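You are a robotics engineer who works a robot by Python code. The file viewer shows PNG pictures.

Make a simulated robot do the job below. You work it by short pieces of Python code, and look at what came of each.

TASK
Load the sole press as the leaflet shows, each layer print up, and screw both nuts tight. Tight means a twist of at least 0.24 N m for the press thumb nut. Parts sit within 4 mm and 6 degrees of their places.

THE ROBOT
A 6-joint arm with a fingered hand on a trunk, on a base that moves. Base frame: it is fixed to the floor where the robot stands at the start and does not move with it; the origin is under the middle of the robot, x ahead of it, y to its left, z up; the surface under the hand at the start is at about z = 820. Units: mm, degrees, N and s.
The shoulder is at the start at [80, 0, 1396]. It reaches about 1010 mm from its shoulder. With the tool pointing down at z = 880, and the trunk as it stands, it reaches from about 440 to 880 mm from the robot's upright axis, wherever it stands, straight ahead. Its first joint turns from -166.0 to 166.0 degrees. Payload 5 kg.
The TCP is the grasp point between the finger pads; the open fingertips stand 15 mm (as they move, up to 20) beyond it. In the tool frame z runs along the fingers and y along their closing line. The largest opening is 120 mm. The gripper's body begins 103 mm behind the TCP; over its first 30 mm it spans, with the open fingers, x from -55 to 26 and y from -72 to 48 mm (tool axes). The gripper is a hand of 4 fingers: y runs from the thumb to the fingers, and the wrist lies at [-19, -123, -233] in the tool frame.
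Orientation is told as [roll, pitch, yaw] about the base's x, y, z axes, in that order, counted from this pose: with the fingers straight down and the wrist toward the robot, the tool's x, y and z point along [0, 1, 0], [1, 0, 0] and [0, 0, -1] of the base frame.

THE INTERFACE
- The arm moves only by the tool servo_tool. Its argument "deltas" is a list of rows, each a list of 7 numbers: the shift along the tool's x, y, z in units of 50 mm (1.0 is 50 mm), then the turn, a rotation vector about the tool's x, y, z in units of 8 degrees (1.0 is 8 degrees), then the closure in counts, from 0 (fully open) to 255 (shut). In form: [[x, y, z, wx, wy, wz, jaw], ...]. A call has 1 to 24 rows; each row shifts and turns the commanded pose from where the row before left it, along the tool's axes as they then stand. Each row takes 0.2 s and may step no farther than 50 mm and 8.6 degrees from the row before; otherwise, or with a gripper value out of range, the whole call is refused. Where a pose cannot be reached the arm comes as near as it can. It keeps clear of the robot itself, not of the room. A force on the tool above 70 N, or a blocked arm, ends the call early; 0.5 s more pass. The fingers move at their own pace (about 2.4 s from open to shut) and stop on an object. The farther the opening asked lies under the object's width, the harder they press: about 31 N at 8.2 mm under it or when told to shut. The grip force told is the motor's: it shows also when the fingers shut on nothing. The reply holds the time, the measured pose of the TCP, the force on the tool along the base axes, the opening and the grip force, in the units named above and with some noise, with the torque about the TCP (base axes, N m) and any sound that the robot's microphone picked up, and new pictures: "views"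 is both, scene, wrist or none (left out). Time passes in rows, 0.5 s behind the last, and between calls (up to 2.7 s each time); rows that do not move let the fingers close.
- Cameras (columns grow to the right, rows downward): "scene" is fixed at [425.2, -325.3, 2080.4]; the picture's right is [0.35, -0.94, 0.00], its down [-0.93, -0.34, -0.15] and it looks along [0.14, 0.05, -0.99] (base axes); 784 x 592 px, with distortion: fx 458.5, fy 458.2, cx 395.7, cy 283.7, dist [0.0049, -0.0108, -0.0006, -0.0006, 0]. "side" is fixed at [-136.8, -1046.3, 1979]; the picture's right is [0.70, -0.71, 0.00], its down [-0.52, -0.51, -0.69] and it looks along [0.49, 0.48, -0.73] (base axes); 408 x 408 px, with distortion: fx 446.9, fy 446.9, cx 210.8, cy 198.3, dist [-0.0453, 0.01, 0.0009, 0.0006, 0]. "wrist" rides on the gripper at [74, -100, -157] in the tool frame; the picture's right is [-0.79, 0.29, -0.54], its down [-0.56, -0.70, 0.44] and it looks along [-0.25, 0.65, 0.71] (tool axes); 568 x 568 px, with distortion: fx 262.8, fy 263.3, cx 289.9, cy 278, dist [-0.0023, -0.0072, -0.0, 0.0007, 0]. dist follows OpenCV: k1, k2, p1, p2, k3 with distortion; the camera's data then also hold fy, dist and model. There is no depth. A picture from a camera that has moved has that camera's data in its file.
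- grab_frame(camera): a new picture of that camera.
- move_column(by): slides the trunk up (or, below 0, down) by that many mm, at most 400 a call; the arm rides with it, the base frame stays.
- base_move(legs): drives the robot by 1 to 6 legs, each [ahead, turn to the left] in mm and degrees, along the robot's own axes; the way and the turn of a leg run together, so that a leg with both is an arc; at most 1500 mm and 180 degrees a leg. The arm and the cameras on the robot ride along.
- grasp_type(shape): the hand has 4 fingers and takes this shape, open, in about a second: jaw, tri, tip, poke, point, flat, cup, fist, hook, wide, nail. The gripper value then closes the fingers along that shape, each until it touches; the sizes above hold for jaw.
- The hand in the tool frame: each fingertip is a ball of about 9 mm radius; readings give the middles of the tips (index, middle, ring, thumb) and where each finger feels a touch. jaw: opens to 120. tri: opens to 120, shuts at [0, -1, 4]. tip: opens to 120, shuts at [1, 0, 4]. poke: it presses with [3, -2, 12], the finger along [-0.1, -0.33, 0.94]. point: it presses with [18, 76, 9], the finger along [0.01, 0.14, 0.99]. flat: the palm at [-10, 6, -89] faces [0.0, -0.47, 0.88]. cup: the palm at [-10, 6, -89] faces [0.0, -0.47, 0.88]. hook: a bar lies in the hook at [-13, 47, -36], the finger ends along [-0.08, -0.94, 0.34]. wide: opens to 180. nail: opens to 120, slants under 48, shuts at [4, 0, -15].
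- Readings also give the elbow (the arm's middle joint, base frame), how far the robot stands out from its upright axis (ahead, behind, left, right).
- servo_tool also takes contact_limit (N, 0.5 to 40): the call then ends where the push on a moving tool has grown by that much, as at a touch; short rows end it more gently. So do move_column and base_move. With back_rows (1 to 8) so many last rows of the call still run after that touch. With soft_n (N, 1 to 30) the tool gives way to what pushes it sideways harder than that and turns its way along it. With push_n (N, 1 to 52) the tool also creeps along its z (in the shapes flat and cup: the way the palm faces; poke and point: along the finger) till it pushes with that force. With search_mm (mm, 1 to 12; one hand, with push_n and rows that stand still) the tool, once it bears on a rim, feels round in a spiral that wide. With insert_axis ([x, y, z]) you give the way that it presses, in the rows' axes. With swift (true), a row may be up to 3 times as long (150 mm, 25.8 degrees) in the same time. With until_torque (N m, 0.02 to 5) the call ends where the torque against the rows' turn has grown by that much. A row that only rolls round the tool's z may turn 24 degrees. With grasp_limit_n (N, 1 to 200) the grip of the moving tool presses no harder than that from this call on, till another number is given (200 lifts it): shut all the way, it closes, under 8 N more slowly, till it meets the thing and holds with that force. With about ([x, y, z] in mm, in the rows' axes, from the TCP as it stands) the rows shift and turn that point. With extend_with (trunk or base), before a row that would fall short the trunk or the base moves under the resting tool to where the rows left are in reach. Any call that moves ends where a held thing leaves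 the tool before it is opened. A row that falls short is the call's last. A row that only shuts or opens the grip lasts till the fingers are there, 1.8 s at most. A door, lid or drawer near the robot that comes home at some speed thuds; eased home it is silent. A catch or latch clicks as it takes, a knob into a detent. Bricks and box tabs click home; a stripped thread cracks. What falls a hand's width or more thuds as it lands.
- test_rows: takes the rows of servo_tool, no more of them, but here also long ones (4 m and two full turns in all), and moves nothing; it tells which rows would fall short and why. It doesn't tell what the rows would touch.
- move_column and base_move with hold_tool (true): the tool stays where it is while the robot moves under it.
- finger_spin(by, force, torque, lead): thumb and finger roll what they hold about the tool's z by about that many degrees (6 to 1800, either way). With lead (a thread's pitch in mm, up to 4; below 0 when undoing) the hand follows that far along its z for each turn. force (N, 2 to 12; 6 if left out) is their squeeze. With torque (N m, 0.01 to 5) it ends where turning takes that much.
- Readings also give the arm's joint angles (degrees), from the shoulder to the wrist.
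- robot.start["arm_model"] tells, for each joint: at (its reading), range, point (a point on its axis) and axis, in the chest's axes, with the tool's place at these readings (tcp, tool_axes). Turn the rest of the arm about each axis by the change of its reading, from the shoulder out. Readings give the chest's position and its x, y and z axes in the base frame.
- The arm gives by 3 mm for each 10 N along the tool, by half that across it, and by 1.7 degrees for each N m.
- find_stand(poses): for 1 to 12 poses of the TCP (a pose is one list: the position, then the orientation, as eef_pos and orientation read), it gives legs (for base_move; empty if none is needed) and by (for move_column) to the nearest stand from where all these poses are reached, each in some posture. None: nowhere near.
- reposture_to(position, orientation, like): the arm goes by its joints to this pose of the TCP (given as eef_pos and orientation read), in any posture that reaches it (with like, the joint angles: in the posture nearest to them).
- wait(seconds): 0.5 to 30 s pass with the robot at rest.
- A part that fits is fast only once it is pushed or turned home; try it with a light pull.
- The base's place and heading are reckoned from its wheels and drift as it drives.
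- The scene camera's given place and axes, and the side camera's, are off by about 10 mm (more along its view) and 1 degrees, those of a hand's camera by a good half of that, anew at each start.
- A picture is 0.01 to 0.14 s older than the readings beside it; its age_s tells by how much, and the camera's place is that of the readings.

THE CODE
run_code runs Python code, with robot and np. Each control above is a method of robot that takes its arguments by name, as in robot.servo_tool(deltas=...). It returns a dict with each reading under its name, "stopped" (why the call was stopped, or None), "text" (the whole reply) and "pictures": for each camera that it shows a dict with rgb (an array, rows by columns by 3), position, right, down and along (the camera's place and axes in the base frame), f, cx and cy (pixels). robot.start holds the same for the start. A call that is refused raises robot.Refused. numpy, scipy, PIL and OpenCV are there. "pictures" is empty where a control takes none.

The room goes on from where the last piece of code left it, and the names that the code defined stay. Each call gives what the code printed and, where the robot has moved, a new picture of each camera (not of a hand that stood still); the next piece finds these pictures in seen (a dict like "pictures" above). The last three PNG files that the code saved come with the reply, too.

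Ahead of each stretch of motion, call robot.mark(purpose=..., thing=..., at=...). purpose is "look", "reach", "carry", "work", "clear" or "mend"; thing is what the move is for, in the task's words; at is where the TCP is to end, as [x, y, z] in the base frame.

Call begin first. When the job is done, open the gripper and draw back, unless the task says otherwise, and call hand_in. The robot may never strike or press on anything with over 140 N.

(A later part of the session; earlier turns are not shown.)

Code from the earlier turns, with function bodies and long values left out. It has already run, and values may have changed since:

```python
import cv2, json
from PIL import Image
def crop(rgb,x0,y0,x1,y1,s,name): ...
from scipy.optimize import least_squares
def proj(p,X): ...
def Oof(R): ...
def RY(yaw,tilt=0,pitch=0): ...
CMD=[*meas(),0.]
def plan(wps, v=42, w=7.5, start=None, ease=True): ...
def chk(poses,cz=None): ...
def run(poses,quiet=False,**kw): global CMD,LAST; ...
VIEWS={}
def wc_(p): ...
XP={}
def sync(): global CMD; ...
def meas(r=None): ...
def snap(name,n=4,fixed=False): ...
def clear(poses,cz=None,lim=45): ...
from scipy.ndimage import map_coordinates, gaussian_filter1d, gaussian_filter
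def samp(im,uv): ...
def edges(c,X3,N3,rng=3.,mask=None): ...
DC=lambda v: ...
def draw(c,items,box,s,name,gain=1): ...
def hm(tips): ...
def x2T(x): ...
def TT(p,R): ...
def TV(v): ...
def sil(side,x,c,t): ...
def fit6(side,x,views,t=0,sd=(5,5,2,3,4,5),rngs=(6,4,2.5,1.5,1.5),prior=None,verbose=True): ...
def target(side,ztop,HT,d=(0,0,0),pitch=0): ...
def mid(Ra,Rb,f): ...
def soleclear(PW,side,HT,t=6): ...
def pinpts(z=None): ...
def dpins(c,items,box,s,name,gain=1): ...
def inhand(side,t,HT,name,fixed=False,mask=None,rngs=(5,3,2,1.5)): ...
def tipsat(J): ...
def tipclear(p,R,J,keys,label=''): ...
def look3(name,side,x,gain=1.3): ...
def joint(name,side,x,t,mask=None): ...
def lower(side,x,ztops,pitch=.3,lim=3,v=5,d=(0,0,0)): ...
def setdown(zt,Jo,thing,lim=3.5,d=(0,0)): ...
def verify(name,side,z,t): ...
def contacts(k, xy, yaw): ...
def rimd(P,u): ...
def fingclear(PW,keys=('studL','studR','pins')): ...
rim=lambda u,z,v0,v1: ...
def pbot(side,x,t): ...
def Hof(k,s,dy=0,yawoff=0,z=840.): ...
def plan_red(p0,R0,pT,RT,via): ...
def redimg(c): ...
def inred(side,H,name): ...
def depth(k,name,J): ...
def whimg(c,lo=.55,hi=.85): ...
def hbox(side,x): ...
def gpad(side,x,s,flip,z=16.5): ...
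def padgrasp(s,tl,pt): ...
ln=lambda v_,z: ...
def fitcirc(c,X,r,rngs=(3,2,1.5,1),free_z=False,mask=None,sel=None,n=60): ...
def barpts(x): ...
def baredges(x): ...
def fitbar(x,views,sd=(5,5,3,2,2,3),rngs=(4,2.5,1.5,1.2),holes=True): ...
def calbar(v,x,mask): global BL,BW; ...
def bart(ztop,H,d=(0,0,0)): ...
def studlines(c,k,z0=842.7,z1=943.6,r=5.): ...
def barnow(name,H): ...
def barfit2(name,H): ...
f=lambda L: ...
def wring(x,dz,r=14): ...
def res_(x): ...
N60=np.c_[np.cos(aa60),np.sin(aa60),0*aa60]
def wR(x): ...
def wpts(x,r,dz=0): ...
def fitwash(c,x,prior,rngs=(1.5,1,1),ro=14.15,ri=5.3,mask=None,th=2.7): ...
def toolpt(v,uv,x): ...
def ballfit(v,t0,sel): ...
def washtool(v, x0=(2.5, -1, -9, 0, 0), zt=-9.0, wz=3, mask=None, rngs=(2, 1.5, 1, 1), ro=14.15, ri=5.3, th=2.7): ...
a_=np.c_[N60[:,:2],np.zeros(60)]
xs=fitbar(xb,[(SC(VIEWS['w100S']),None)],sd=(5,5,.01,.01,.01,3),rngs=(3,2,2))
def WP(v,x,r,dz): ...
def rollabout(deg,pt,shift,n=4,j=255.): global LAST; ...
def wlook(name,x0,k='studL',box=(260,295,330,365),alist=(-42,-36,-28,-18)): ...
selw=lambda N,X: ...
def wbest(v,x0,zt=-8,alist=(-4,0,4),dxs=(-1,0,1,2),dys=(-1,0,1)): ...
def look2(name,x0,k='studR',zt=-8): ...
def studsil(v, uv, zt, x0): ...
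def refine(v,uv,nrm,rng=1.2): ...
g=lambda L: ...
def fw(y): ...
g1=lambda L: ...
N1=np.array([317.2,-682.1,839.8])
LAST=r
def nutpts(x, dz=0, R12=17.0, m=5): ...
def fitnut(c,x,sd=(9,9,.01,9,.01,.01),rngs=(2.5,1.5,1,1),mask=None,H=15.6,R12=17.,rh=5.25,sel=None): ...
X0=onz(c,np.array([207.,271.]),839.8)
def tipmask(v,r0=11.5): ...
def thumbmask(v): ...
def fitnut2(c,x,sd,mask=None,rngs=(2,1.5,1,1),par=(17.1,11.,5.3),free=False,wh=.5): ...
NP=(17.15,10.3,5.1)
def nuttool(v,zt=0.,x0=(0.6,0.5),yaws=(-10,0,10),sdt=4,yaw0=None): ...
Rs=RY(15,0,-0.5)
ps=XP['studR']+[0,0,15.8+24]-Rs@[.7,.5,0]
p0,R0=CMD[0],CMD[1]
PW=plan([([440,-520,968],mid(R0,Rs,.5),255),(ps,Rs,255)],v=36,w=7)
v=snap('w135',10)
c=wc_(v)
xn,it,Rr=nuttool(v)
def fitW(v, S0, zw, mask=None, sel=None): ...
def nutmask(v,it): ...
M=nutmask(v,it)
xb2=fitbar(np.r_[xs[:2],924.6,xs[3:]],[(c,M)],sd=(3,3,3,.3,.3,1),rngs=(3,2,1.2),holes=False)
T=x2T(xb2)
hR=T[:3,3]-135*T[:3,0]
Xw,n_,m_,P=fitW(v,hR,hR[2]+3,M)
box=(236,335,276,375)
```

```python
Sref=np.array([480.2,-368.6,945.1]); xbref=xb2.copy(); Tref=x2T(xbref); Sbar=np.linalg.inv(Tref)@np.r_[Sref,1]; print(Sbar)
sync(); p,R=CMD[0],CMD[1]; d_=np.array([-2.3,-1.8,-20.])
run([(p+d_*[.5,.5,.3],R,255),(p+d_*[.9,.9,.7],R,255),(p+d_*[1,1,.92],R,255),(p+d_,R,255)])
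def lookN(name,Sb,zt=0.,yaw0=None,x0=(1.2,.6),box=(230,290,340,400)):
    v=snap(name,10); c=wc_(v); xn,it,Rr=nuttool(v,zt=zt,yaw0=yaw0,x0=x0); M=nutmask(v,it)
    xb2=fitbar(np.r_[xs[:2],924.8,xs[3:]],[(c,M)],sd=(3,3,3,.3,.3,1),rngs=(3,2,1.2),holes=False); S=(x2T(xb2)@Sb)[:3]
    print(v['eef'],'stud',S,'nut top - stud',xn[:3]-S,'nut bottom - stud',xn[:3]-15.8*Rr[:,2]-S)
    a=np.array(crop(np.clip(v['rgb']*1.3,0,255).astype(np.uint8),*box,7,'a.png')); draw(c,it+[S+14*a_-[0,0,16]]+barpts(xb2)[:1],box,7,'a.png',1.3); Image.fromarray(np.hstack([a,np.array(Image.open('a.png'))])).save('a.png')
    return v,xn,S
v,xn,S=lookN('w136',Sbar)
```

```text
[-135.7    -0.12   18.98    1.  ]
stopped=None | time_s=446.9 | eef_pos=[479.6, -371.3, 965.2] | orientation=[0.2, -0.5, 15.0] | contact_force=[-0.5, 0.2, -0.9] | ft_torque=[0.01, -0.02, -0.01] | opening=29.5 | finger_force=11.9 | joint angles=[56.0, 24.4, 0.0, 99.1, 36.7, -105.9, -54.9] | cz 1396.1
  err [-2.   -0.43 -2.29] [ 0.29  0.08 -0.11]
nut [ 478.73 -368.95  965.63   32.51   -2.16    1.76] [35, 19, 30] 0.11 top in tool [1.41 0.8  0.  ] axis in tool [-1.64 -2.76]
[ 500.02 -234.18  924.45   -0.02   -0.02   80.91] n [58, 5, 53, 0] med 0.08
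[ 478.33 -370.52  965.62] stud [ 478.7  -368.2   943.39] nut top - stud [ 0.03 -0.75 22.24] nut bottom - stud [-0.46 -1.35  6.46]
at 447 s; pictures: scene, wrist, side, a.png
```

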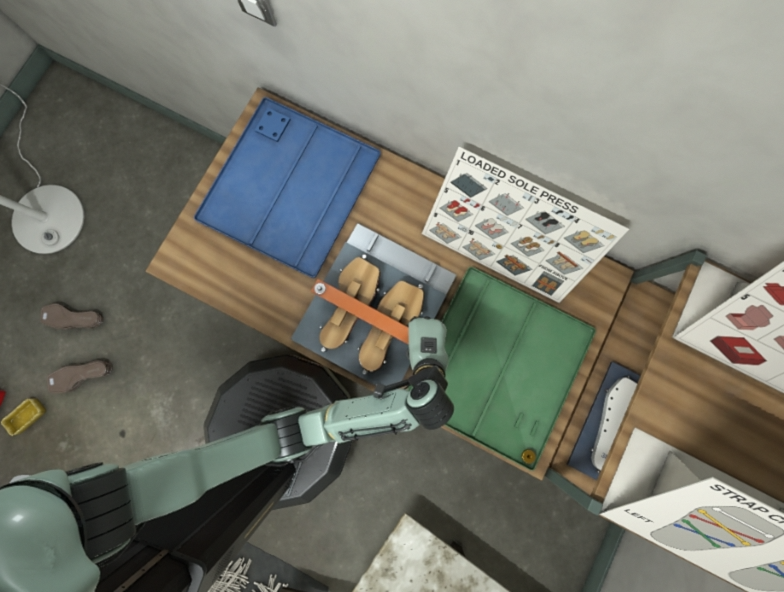

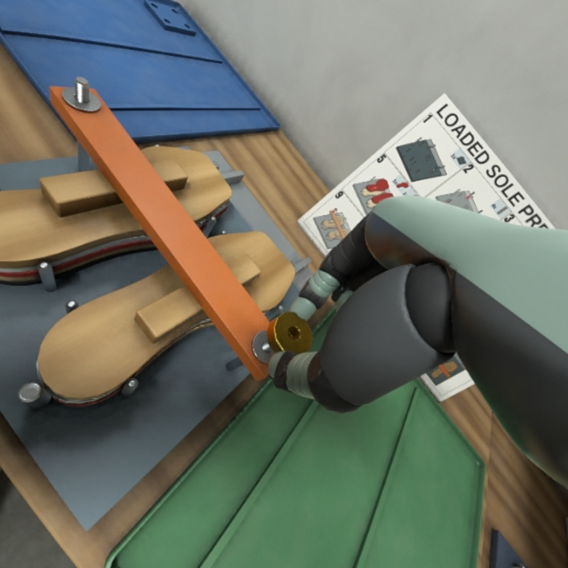

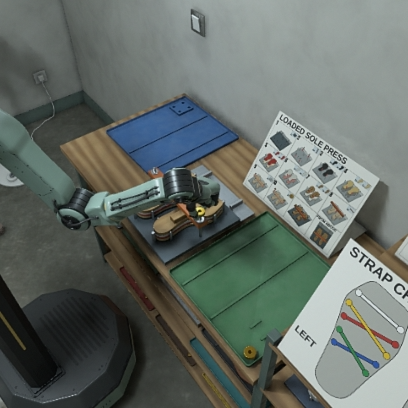

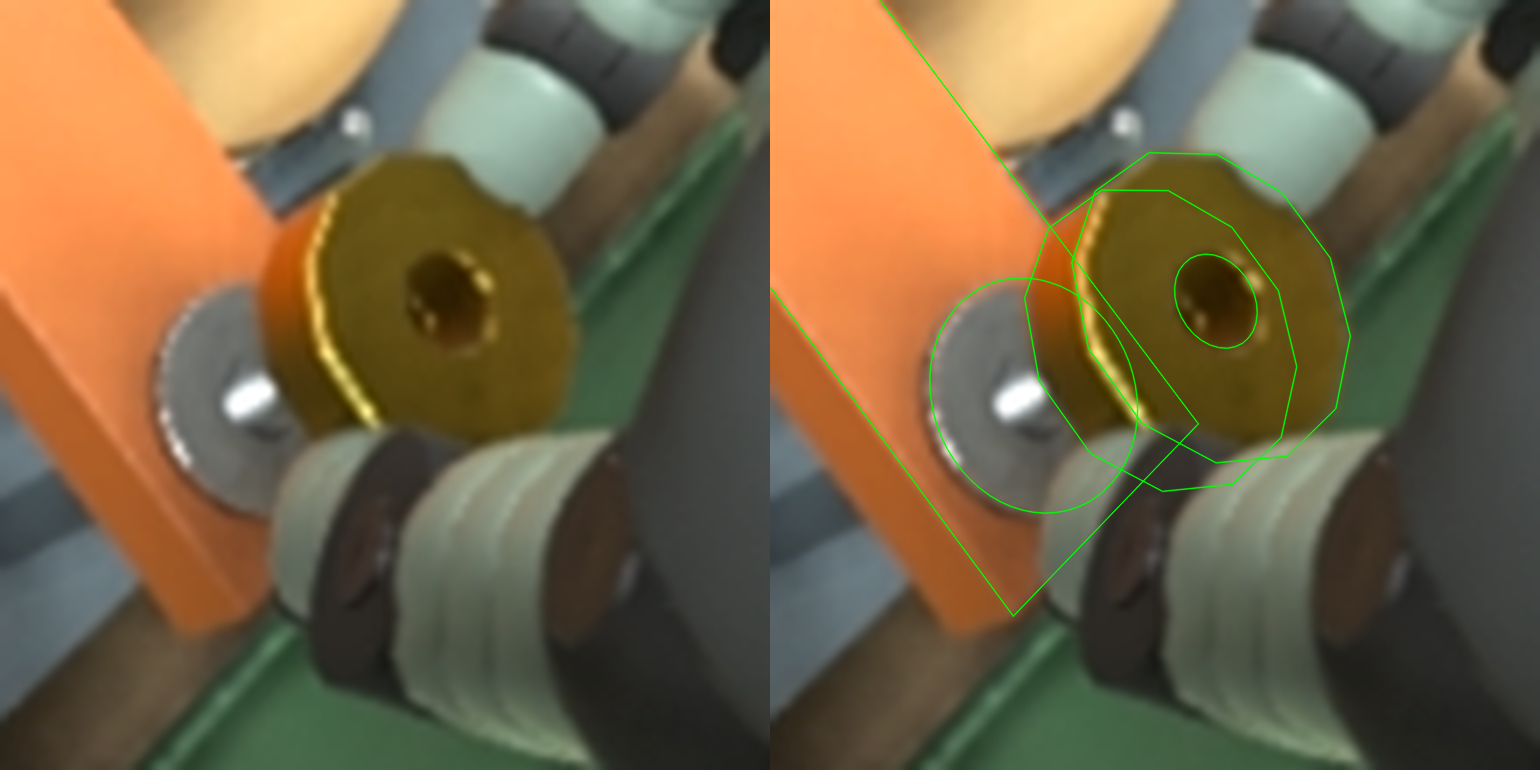

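```python
p,R=meas(); steps=[[.2,.4,-2.5],[.1,.2,-2],[0,0,-1.5],[0,0,-1],[0,0,-1],[0,0,-1],[0,0,-1],[0,0,-1],[0,0,-1]]
r=robot.servo_tool(deltas=[[*map(float,R.T@np.array(s_)/50),0,0,0,255.] for s_ in steps],contact_limit=3); LAST=r; sync(); print(r['text'].split('joint angles')[0])
v,xn,S=lookN('w137',Sbar)
```

```text
time_s: 449.5
eef_pos: [479.5, -370.2, 954.4]
orientation: [0.1, -0.5, 15.0]
contact_force: [-0.2, -0.5, -0.6]
ft_torque: [-0.02, -0.04, -0.01]
opening: 28.8
finger_force: 11.6
shape: tip
fingertips: [[1.0, 23.0, 4.5], [-10.4, -1.5, -69.5], [-33.4, -5.3, -77.8], [0.3, -22.9, 3.2]]
touch: [[2.9, 18.5, 5.0], -, -, [2.0, -15.3, 3.8]]

nut [ 479.6  -367.04  955.02   24.54   -3.21   -1.03] [36, 21, 30] 0.15 top in tool [1.84 1.1  0.  ] axis in tool [-3.34 -0.37]
[ 500.82 -233.56  924.77   -0.02   -0.03   80.93] n [57, 5, 52, 0] med 0.09
[ 479.01 -369.1   955.01] stud [ 479.55 -367.59  943.69] nut top - stud [ 0.05  0.55 11.32] nut bottom - stud [ 0.34 -0.33 -4.45]
at 450 s; pictures: scene, wrist, side, a.png
```

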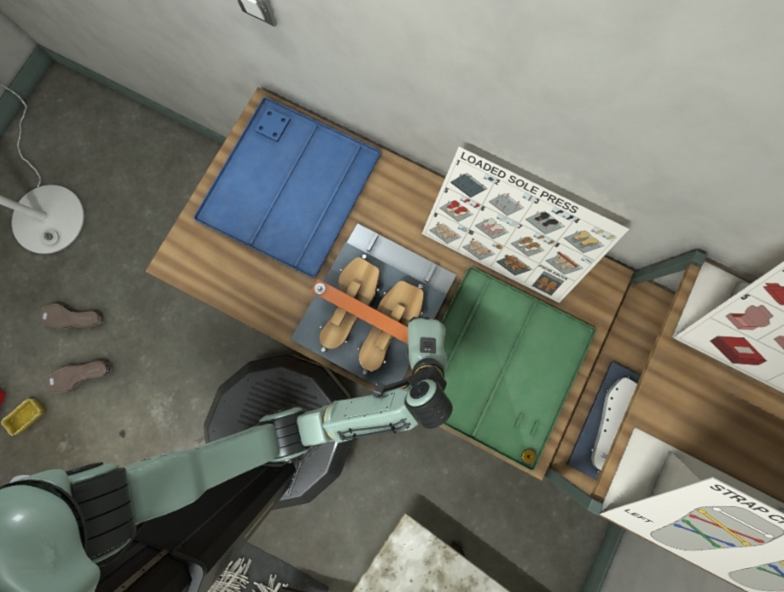

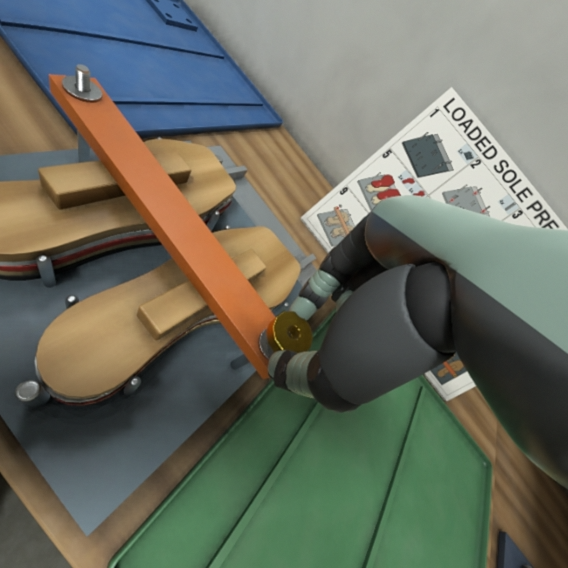

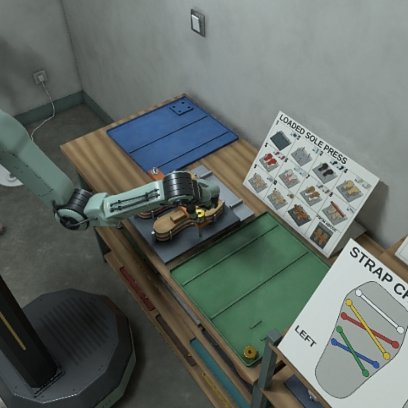

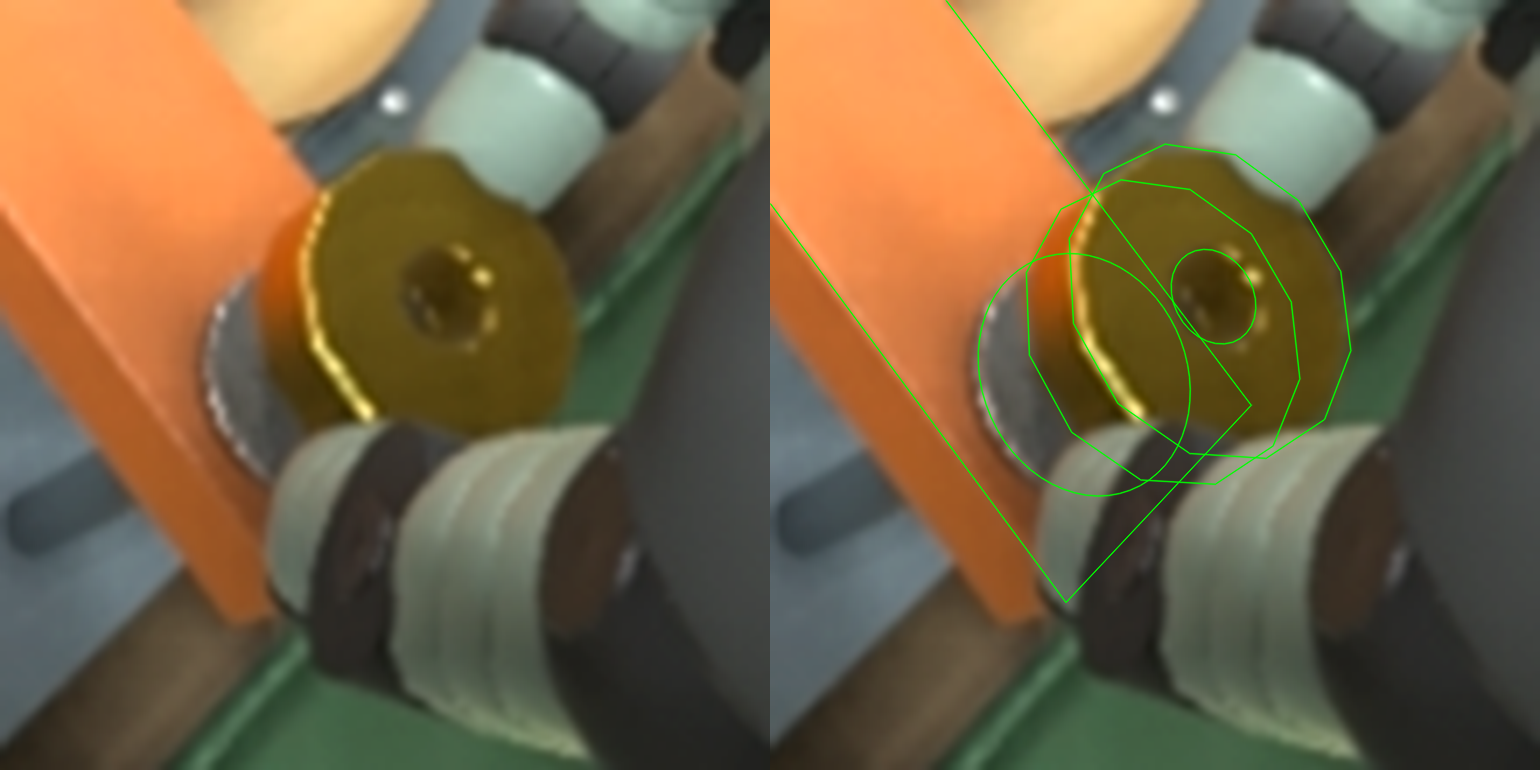

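```python
p,R=meas()
r=robot.servo_tool(deltas=[[*map(float,R.T@np.array([0,0,-1.2])/50),0,0,0,255.]]*6,contact_limit=3); LAST=r; sync(); print(r['text'].split('joint angles')[0])
v,xn,S=lookN('w138',Sbar)
```

```text
time_s: 451.5
eef_pos: [480.2, -370.5, 948.2]
orientation: [0.1, -0.5, 15.0]
contact_force: [0.6, -0.4, -1.0]
ft_torque: [0.0, -0.02, 0.01]
opening: 28.6
finger_force: 12.1
shape: tip
fingertips: [[1.0, 23.0, 4.5], [-10.4, -1.5, -69.5], [-33.4, -5.3, -77.8], [1.3, -23.0, 4.1]]
touch: [[3.4, 17.4, 5.9], -, -, [2.5, -16.6, 4.2]]

nut [ 481.95 -368.74  947.4    26.62   -0.28    0.14] [37, 19, 30] 0.17 top in tool [1.99 0.97 0.  ] axis in tool [-0.22 -0.79]
[ 502.65 -234.5   923.54   -0.02   -0.03   80.88] n [57, 5, 53, 0] med 0.08
[ 481.52 -370.92  947.4 ] stud [ 481.26 -368.51  942.46] nut top - stud [ 0.69 -0.23  4.94] nut bottom - stud [  0.65  -0.31 -10.86]
at 451 s; pictures: scene, wrist, side, a.png
```

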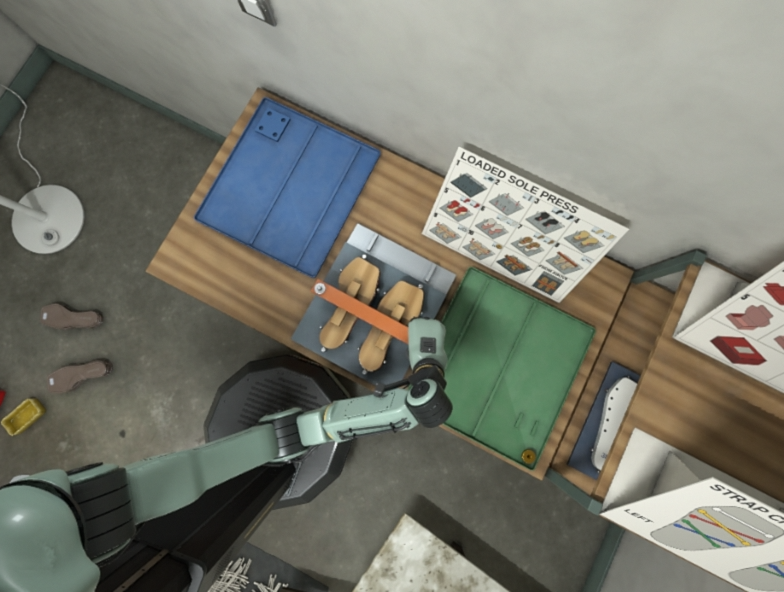

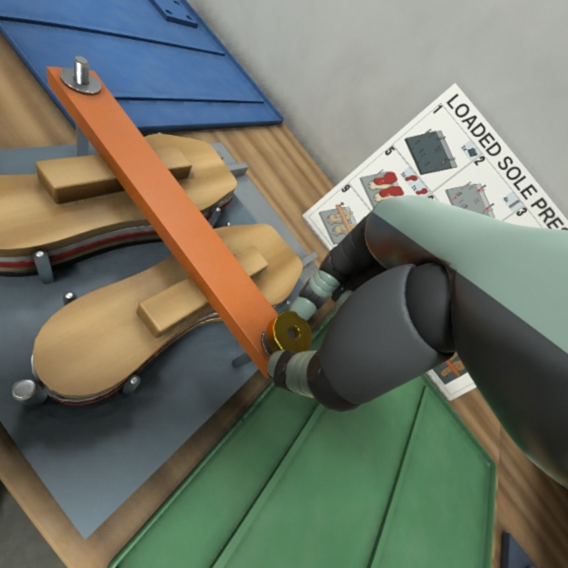

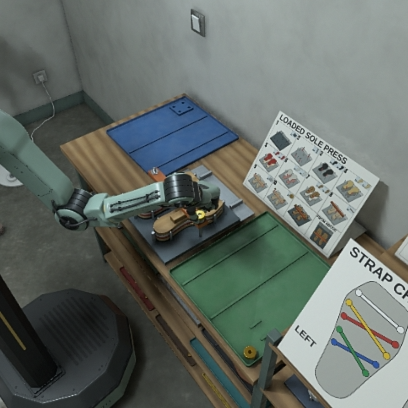

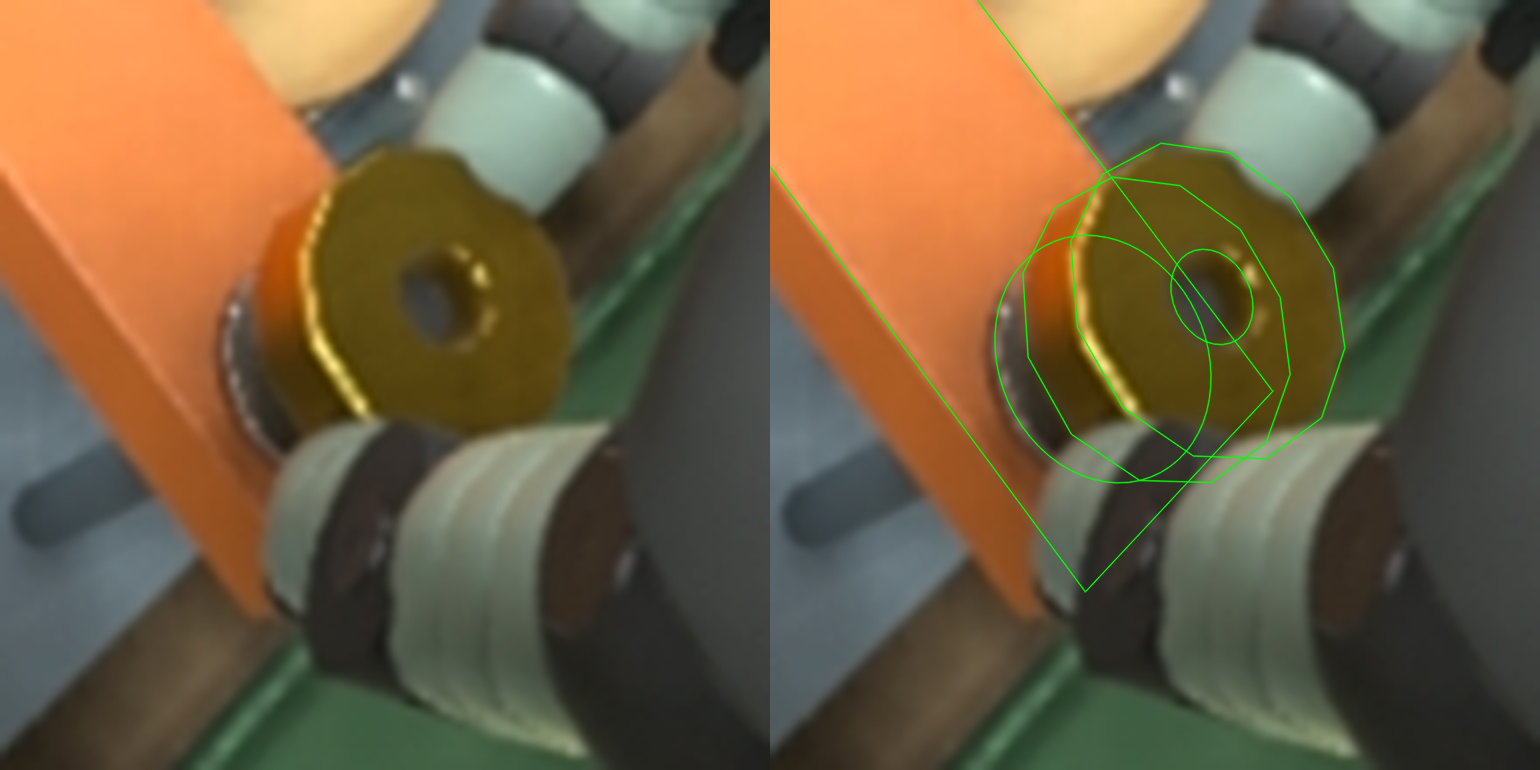

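```python
p,R=meas()
r=robot.servo_tool(deltas=[[*map(float,R.T@np.array([0,0,-1.2])/50),0,0,0,255.]]*7,contact_limit=3); LAST=r; sync(); print(r['text'].split('joint angles')[0])
v,xn,S=lookN('w139',Sbar)
```

```text
time_s: 452.5
eef_pos: [480.1, -370.4, 948.1]
orientation: [0.1, -0.5, 14.9]
contact_force: [1.4, -2.0, 0.7]
ft_torque: [-0.03, -0.02, -0.01]
opening: 28.6
finger_force: 12.4
shape: tip
fingertips: [[1.0, 23.0, 4.5], [-10.4, -1.5, -69.5], [-33.4, -5.3, -77.8], [1.3, -23.0, 4.1]]
touch: [[2.1, 18.0, 4.4], -, -, [2.0, -16.4, 4.1]]

nut [ 481.99 -368.75  947.29   30.47   -1.62   -0.17] [36, 17, 30] 0.12 top in tool [1.84 1.01 0.  ] axis in tool [-1.56 -0.86]
[ 502.65 -234.61  923.52   -0.02   -0.02   80.87] n [57, 5, 53, 0] med 0.08
[ 481.48 -370.79  947.29] stud [ 481.23 -368.61  942.45] nut top - stud [ 0.75 -0.14  4.85] nut bottom - stud [  0.8   -0.59 -10.95]
at 452 s; pictures: scene, wrist, side, a.png
```

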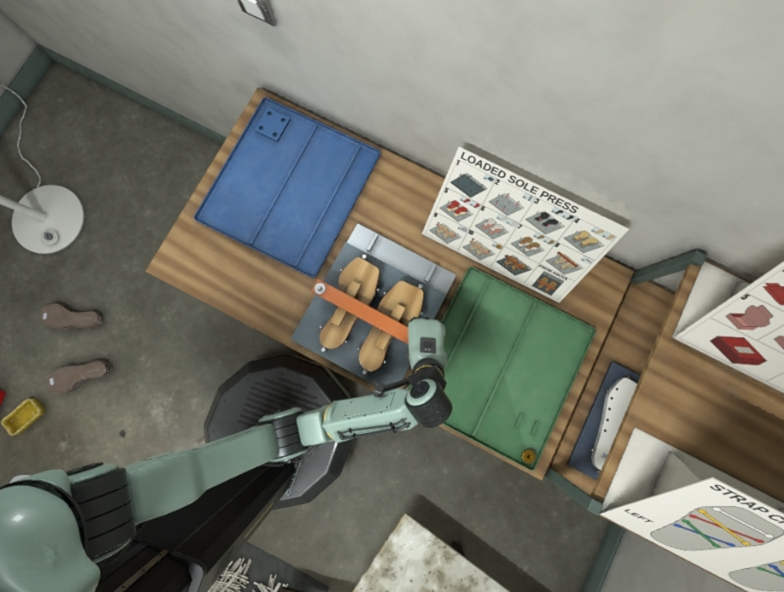

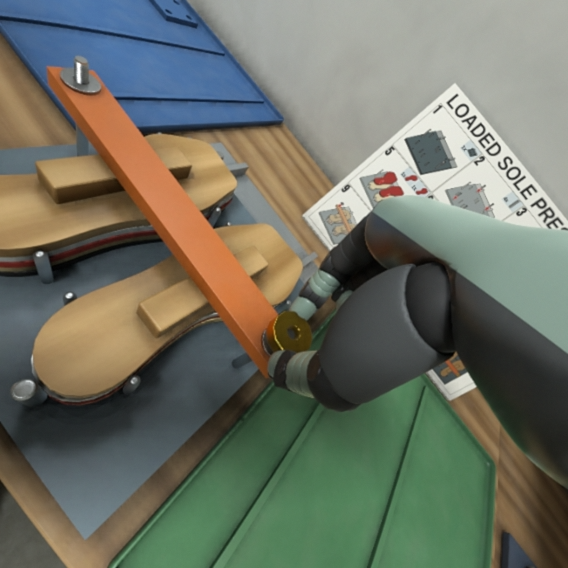

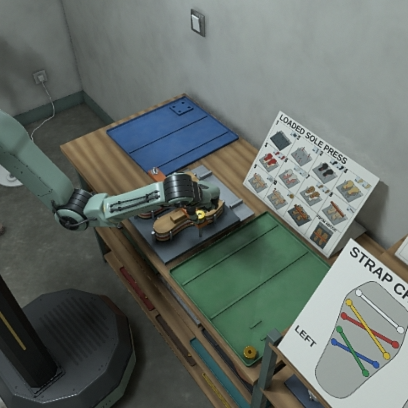

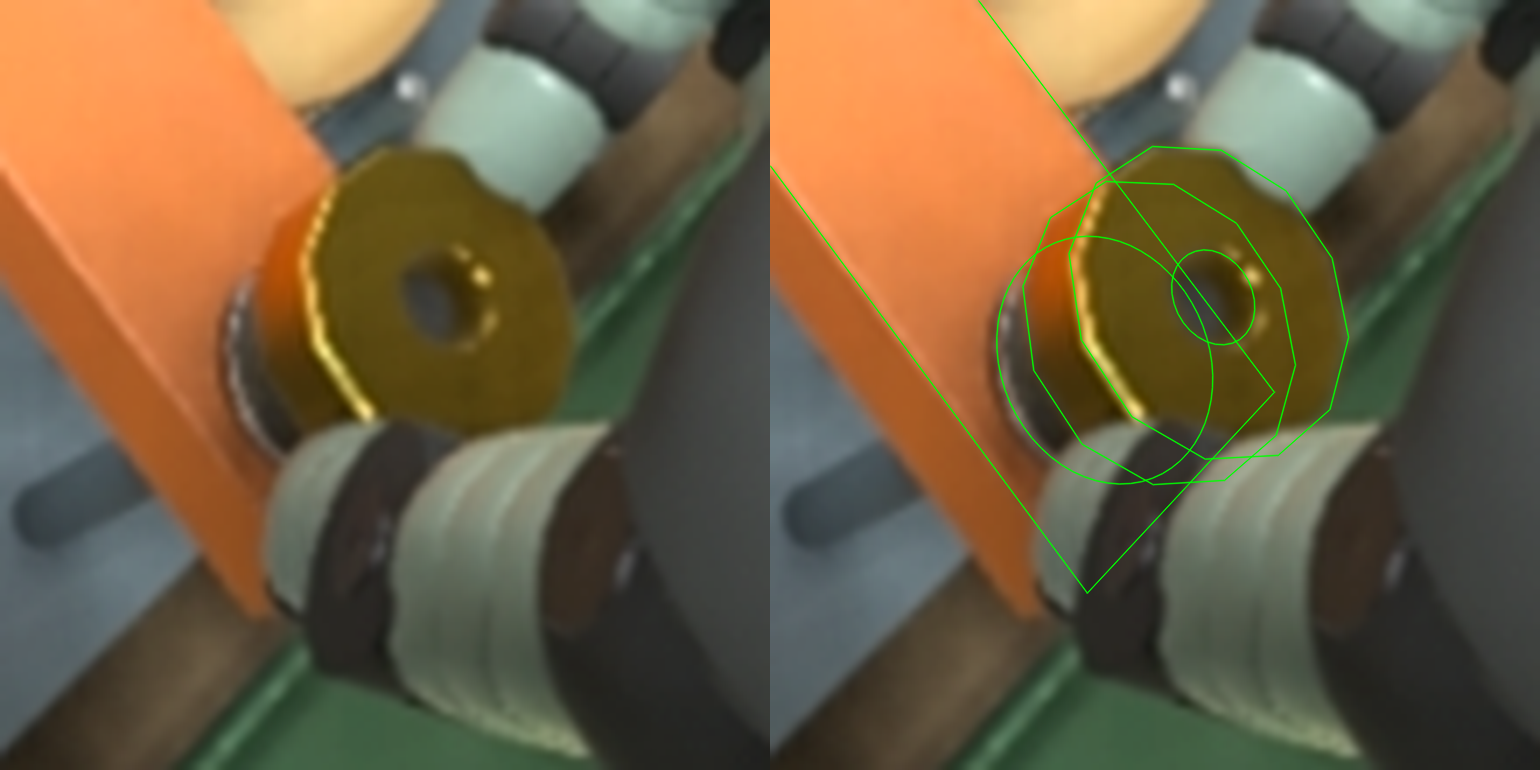

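```python
print(r['stopped'])
robot.mark(purpose='work',thing='press thumb nut',at=[float(CMD[0][0]),float(CMD[0][1]),943.5])
r=robot.finger_spin(by=360,force=7,torque=0.1,lead=1.5); LAST=r; print(r['text'].split('joint angles')[0]); print({k:v_ for k,v_ in r.items() if k not in ('text','pictures','chest axes','fingertips','joint angles')})
def nutz(name,Sb,z0,box=(230,290,340,400)):
    # height of a nut that sits on its stud: centre on the stud's axis, level
    v=snap(name,10); c=wc_(v); M0=cv2.dilate(thumbmask(v),np.ones((5,5),np.uint8)); M1=M0.copy(); cv2.circle(M1,(287,333),30,1,-1)
    xb2=fitbar(np.r_[xs[:2],924.8,xs[3:]],[(c,M1)],sd=(3,3,3,.5,.5,1),rngs=(3,2,1.2),holes=False); S=(x2T(xb2)@Sb)[:3]; best=None
    for dz in (-1.5,0,1.5):
      for yw in (0,10,20):
        o=fitnut2(c,np.r_[S[:2],S[2]+z0+dz,yw,0,0],(.15,.15,9,30,1,1),thumbmask(v),par=NP); sc=sum(o[1])-150*o[2]
        if best is None or sc>best[0]: best=(sc,o)
    x,n_,m_,it=best[1]; print(v['eef'],'nut top - stud',x[:3]-S,'yaw',round(x[3]%30,1),'tilt',x[4:6],n_,m_,'in tool',v['R'].T@(x[:3]-v['eef']))
    a=np.array(crop(np.clip(v['rgb']*1.3,0,255).astype(np.uint8),*box,7,'a.png')); draw(c,it,box,7,'a.png',1.3); Image.fromarray(np.hstack([a,np.array(Image.open('a.png'))])).save('a.png')
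    return v,x,S
v,xn,S=nutz('w140',Sbar,3.5)
```

```text
stopped in row 3: the force on the tool changed by as much as was asked; the commanded pose now lies on the row's line, as far along as the tool got
time_s: 473.0
eef_pos: [479.8, -371.3, 947.7]
orientation: [0.1, -0.5, 14.9]
contact_force: [-0.5, -1.0, -0.1]
ft_torque: [0.02, 0.01, 0.01]
opening: 33.4
finger_force: 0.0
shape: tip
fingertips: [[9.0, 25.9, 4.9], [-11.2, -3.0, -60.2], [-32.5, -6.3, -70.0], [-7.6, -26.5, 3.7]]

{'stopped': None, 'time_s': 473.0, 'eef_pos': [479.8, -371.3, 947.7], 'orientation': [0.1, -0.5, 14.9], 'contact_force': [-0.5, -1.0, -0.1], 'ft_torque': [0.02, 0.01, 0.01], 'opening': 33.4, 'finger_force': 0.0, 'shape': 'tip', 'elbow': [189.5, -164.4, 1036.8], 'trunk travel left (down, up)': [-676.0, 164.0], 'robot x, y, heading': [0.6, 0.3, 0.2], 'stands out': [534.0, 296.0, 338.0, 481.0], 'chest position': [0.5, -0.7, 1396.1], 'fingers rolled': 361.0, 'strokes': 10}
[ 500.99 -232.3   924.93   -0.03   -0.09   81.07] n [58, 5, 52, 0] med 0.08
[ 479.38 -368.04  947.64] nut top - stud [0.54 0.03 2.6 ] yaw 21.3 tilt [-0.72 -2.17] [37, 30, 30] 0.1 in tool [1.31 1.56 1.34]
at 473 s; pictures: scene, wrist, side, a.png
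```

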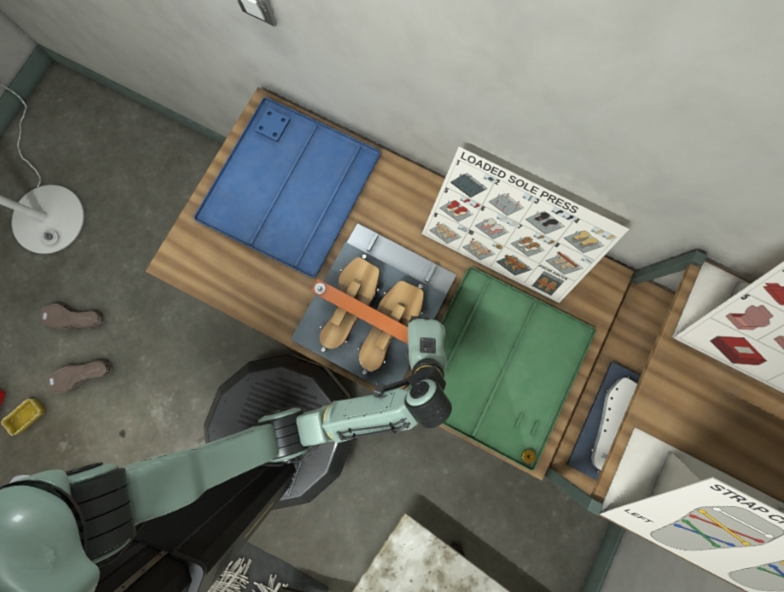

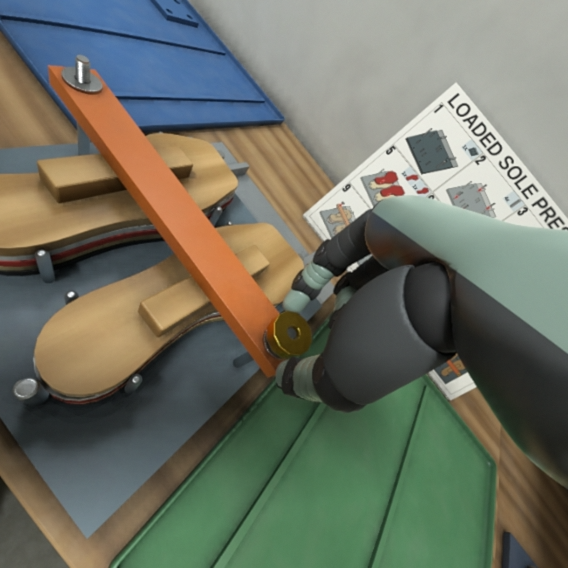

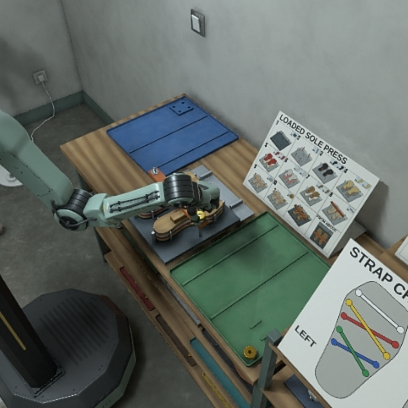

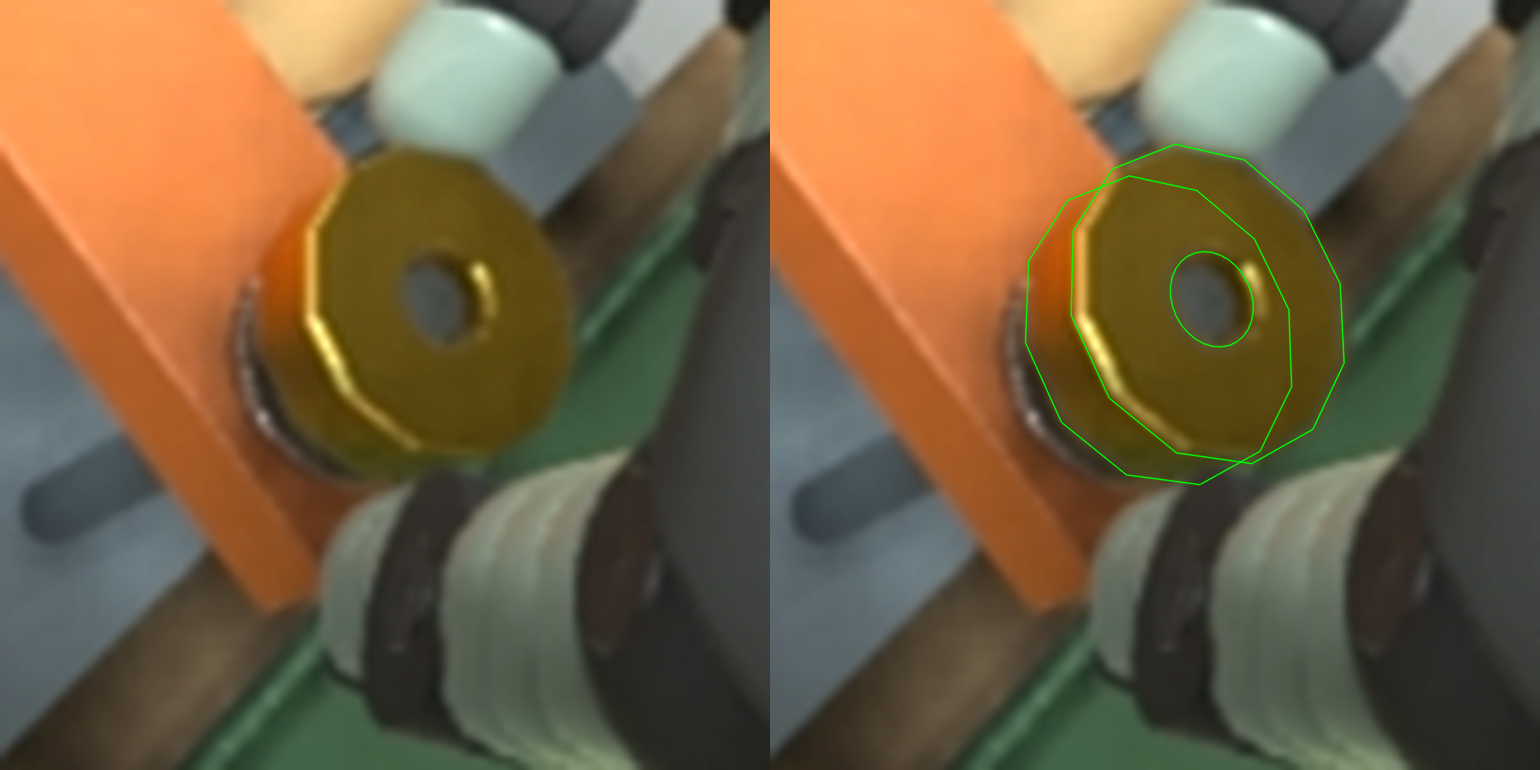

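```python
def nutz2(v,Sb,z0):
    c=wc_(v); M0=cv2.dilate(thumbmask(v),np.ones((5,5),np.uint8)); M1=M0.copy(); cv2.circle(M1,(287,333),30,1,-1)
    import io,contextlib
    with contextlib.redirect_stdout(io.StringIO()): xb2=fitbar(np.r_[xs[:2],924.8,xs[3:]],[(c,M1)],sd=(3,3,3,.5,.5,1),rngs=(3,2,1.2),holes=False)
    S=(x2T(xb2)@Sb)[:3]; best=None
    for dz in (-1.5,0,1.5):
      for yw in (0,10,20):
        o=fitnut2(c,np.r_[S[:2],S[2]+z0+dz,yw,0,0],(9,9,.01,30,.3,.3),thumbmask(v),par=NP); sc=sum(o[1])-150*o[2]
        if best is None or sc>best[0]: best=(sc,o)
    x=best[1][0]; d=x[:3]-c['position']; t=np.dot(S[:2]-x[:2],d[:2])/np.dot(d[:2],d[:2]); X=x[:3]+t*d
    return round(X[2]-S[2],2),np.round(X[:2]-S[:2],2),round(x[3]%30,1),np.round(xb2,2),X
for n,z0 in (('w138',5),('w139',5),('w140',3)): print(n,nutz2(VIEWS[n],Sbar,z0))
ims=[np.array(crop(np.clip(VIEWS[n]['rgb']*2.,0,255).astype(np.uint8),282,320,306,344,30,'a.png')) for n in ('w139','w140')]; Image.fromarray(np.hstack(ims)).save('a.png')
dd=snap('w140x',10,True); d=DC(VIEWS['w140xD']); uv=proj(d,XP['studR']).astype(int); crop(d['rgb'],uv[0]-20,uv[1]-20,uv[0]+20,uv[1]+20,20,'b.png')
```

```text
w138 (np.float64(5.83), array([-0.01, -0.02]), np.float64(4.5), array([ 502.65, -234.48,  923.54,   -0.  ,   -0.02,   80.88]), array([ 481.25, -368.51,  948.29]))
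w139 (np.float64(5.8), array([-0.  , -0.01]), np.float64(1.2), array([ 502.65, -234.58,  923.53,   -0.01,   -0.02,   80.86]), array([ 481.21, -368.59,  948.28]))
w140 (np.float64(3.31), array([0.06, 0.15]), np.float64(21.6), array([ 500.99, -232.3 ,  924.93,   -0.03,   -0.09,   81.07]), array([ 480.08, -366.25,  947.02]))
at 473 s; pictures: a.png, b.png
```

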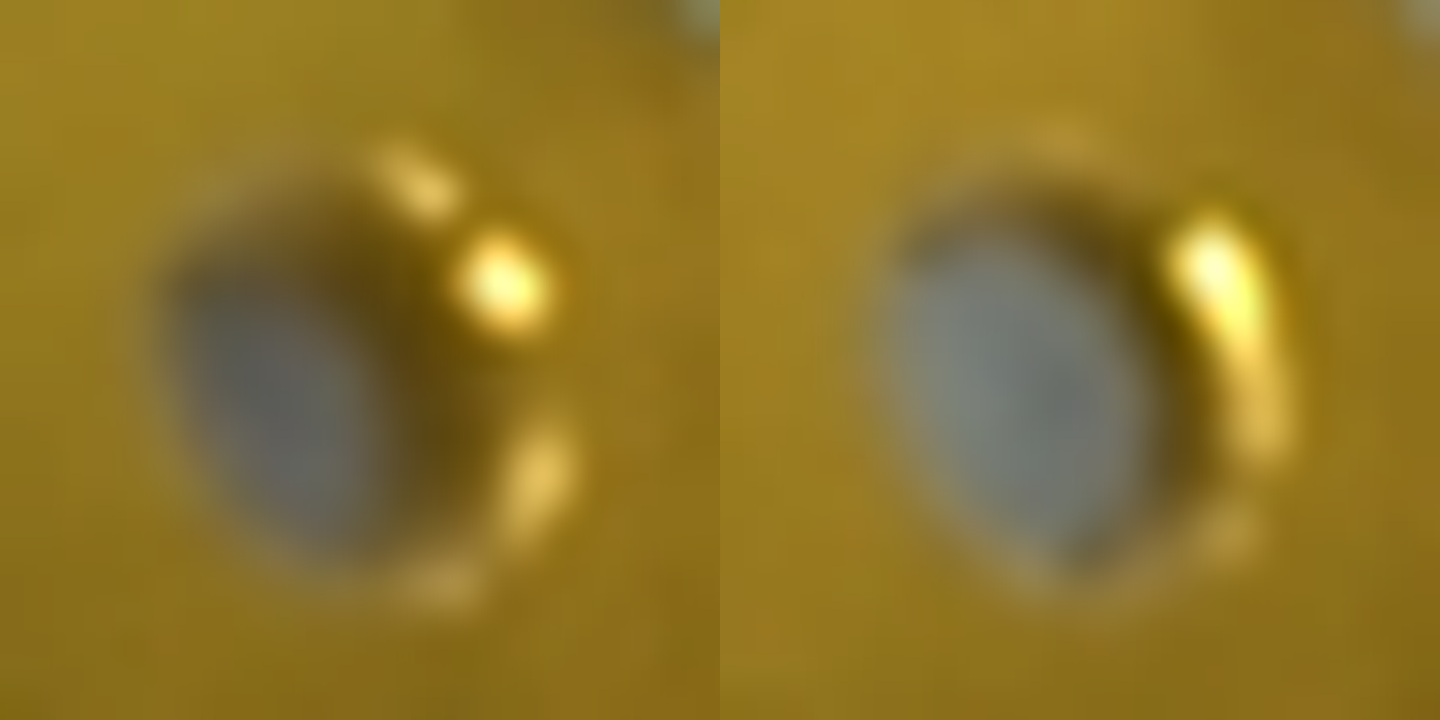

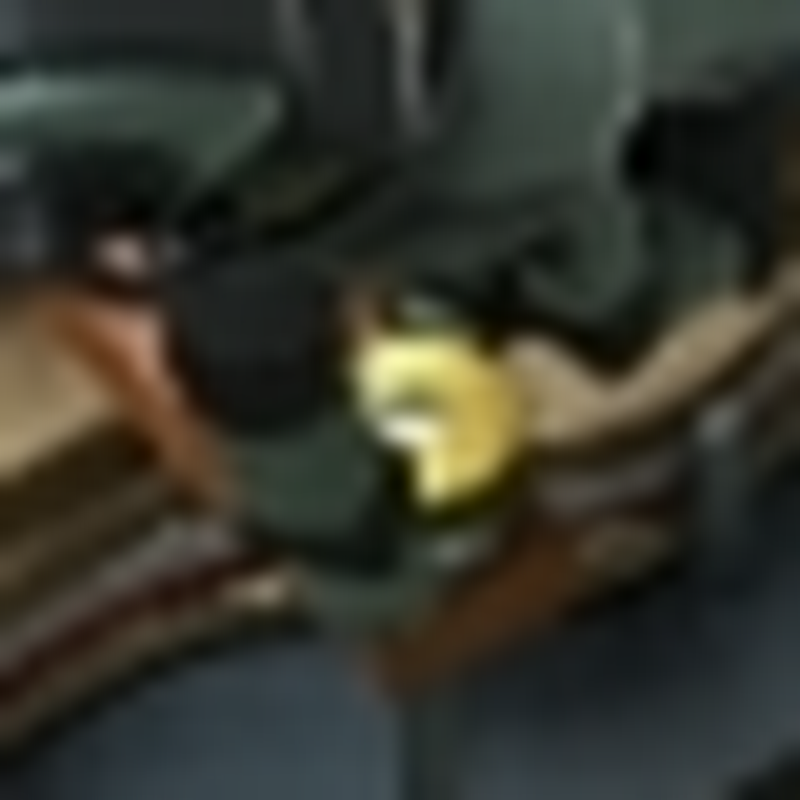

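```python
J=float(255*(1-33.4/120)); CMD[2]=J
r=robot.finger_spin(by=360,force=7,torque=0.06,lead=3); LAST=r; print(r['text'].split('joint angles')[0]); print({k:v_ for k,v_ in r.items() if k in ('stopped','fingers rolled','strokes','sound') or 'tor' in k})
v,xn,S=nutz('w141',Sbar,1); print(nutz2(v,Sbar,1))
```

```text
time_s: 495.8
eef_pos: [479.7, -370.2, 944.2]
orientation: [0.1, -0.5, 14.9]
contact_force: [1.2, -0.4, -0.2]
mean force: [-1.22, -0.16, 0.29]
ft_torque: [-0.02, 0.01, -0.02]
opening: 23.6
finger_force: 0.0
shape: tip
fingertips: [[9.6, 25.7, 4.7], [-10.7, -2.8, -60.5], [-33.0, -7.7, -71.5], [-9.7, -22.9, 3.5]]

{'stopped': None, 'ft_torque': [-0.02, 0.01, -0.02], 'fingers rolled': 360.0, 'strokes': 10}
[ 502.01 -234.84  923.99   -0.04    0.06   80.83] n [58, 5, 52, 0] med 0.09
[ 479.61 -371.45  943.87] nut top - stud [ 1.67 -0.63 -0.15] yaw 16.4 tilt [-3.69  1.5 ] [37, 24, 27] 0.15 in tool [1.3  2.98 0.93]
(np.float64(2.05), array([-0.05, -0.13]), np.float64(14.9), array([ 502.01, -234.84,  923.99,   -0.04,    0.06,   80.83]), array([ 480.46, -368.93,  945.16]))
at 496 s; pictures: scene, wrist, side, a.png
```

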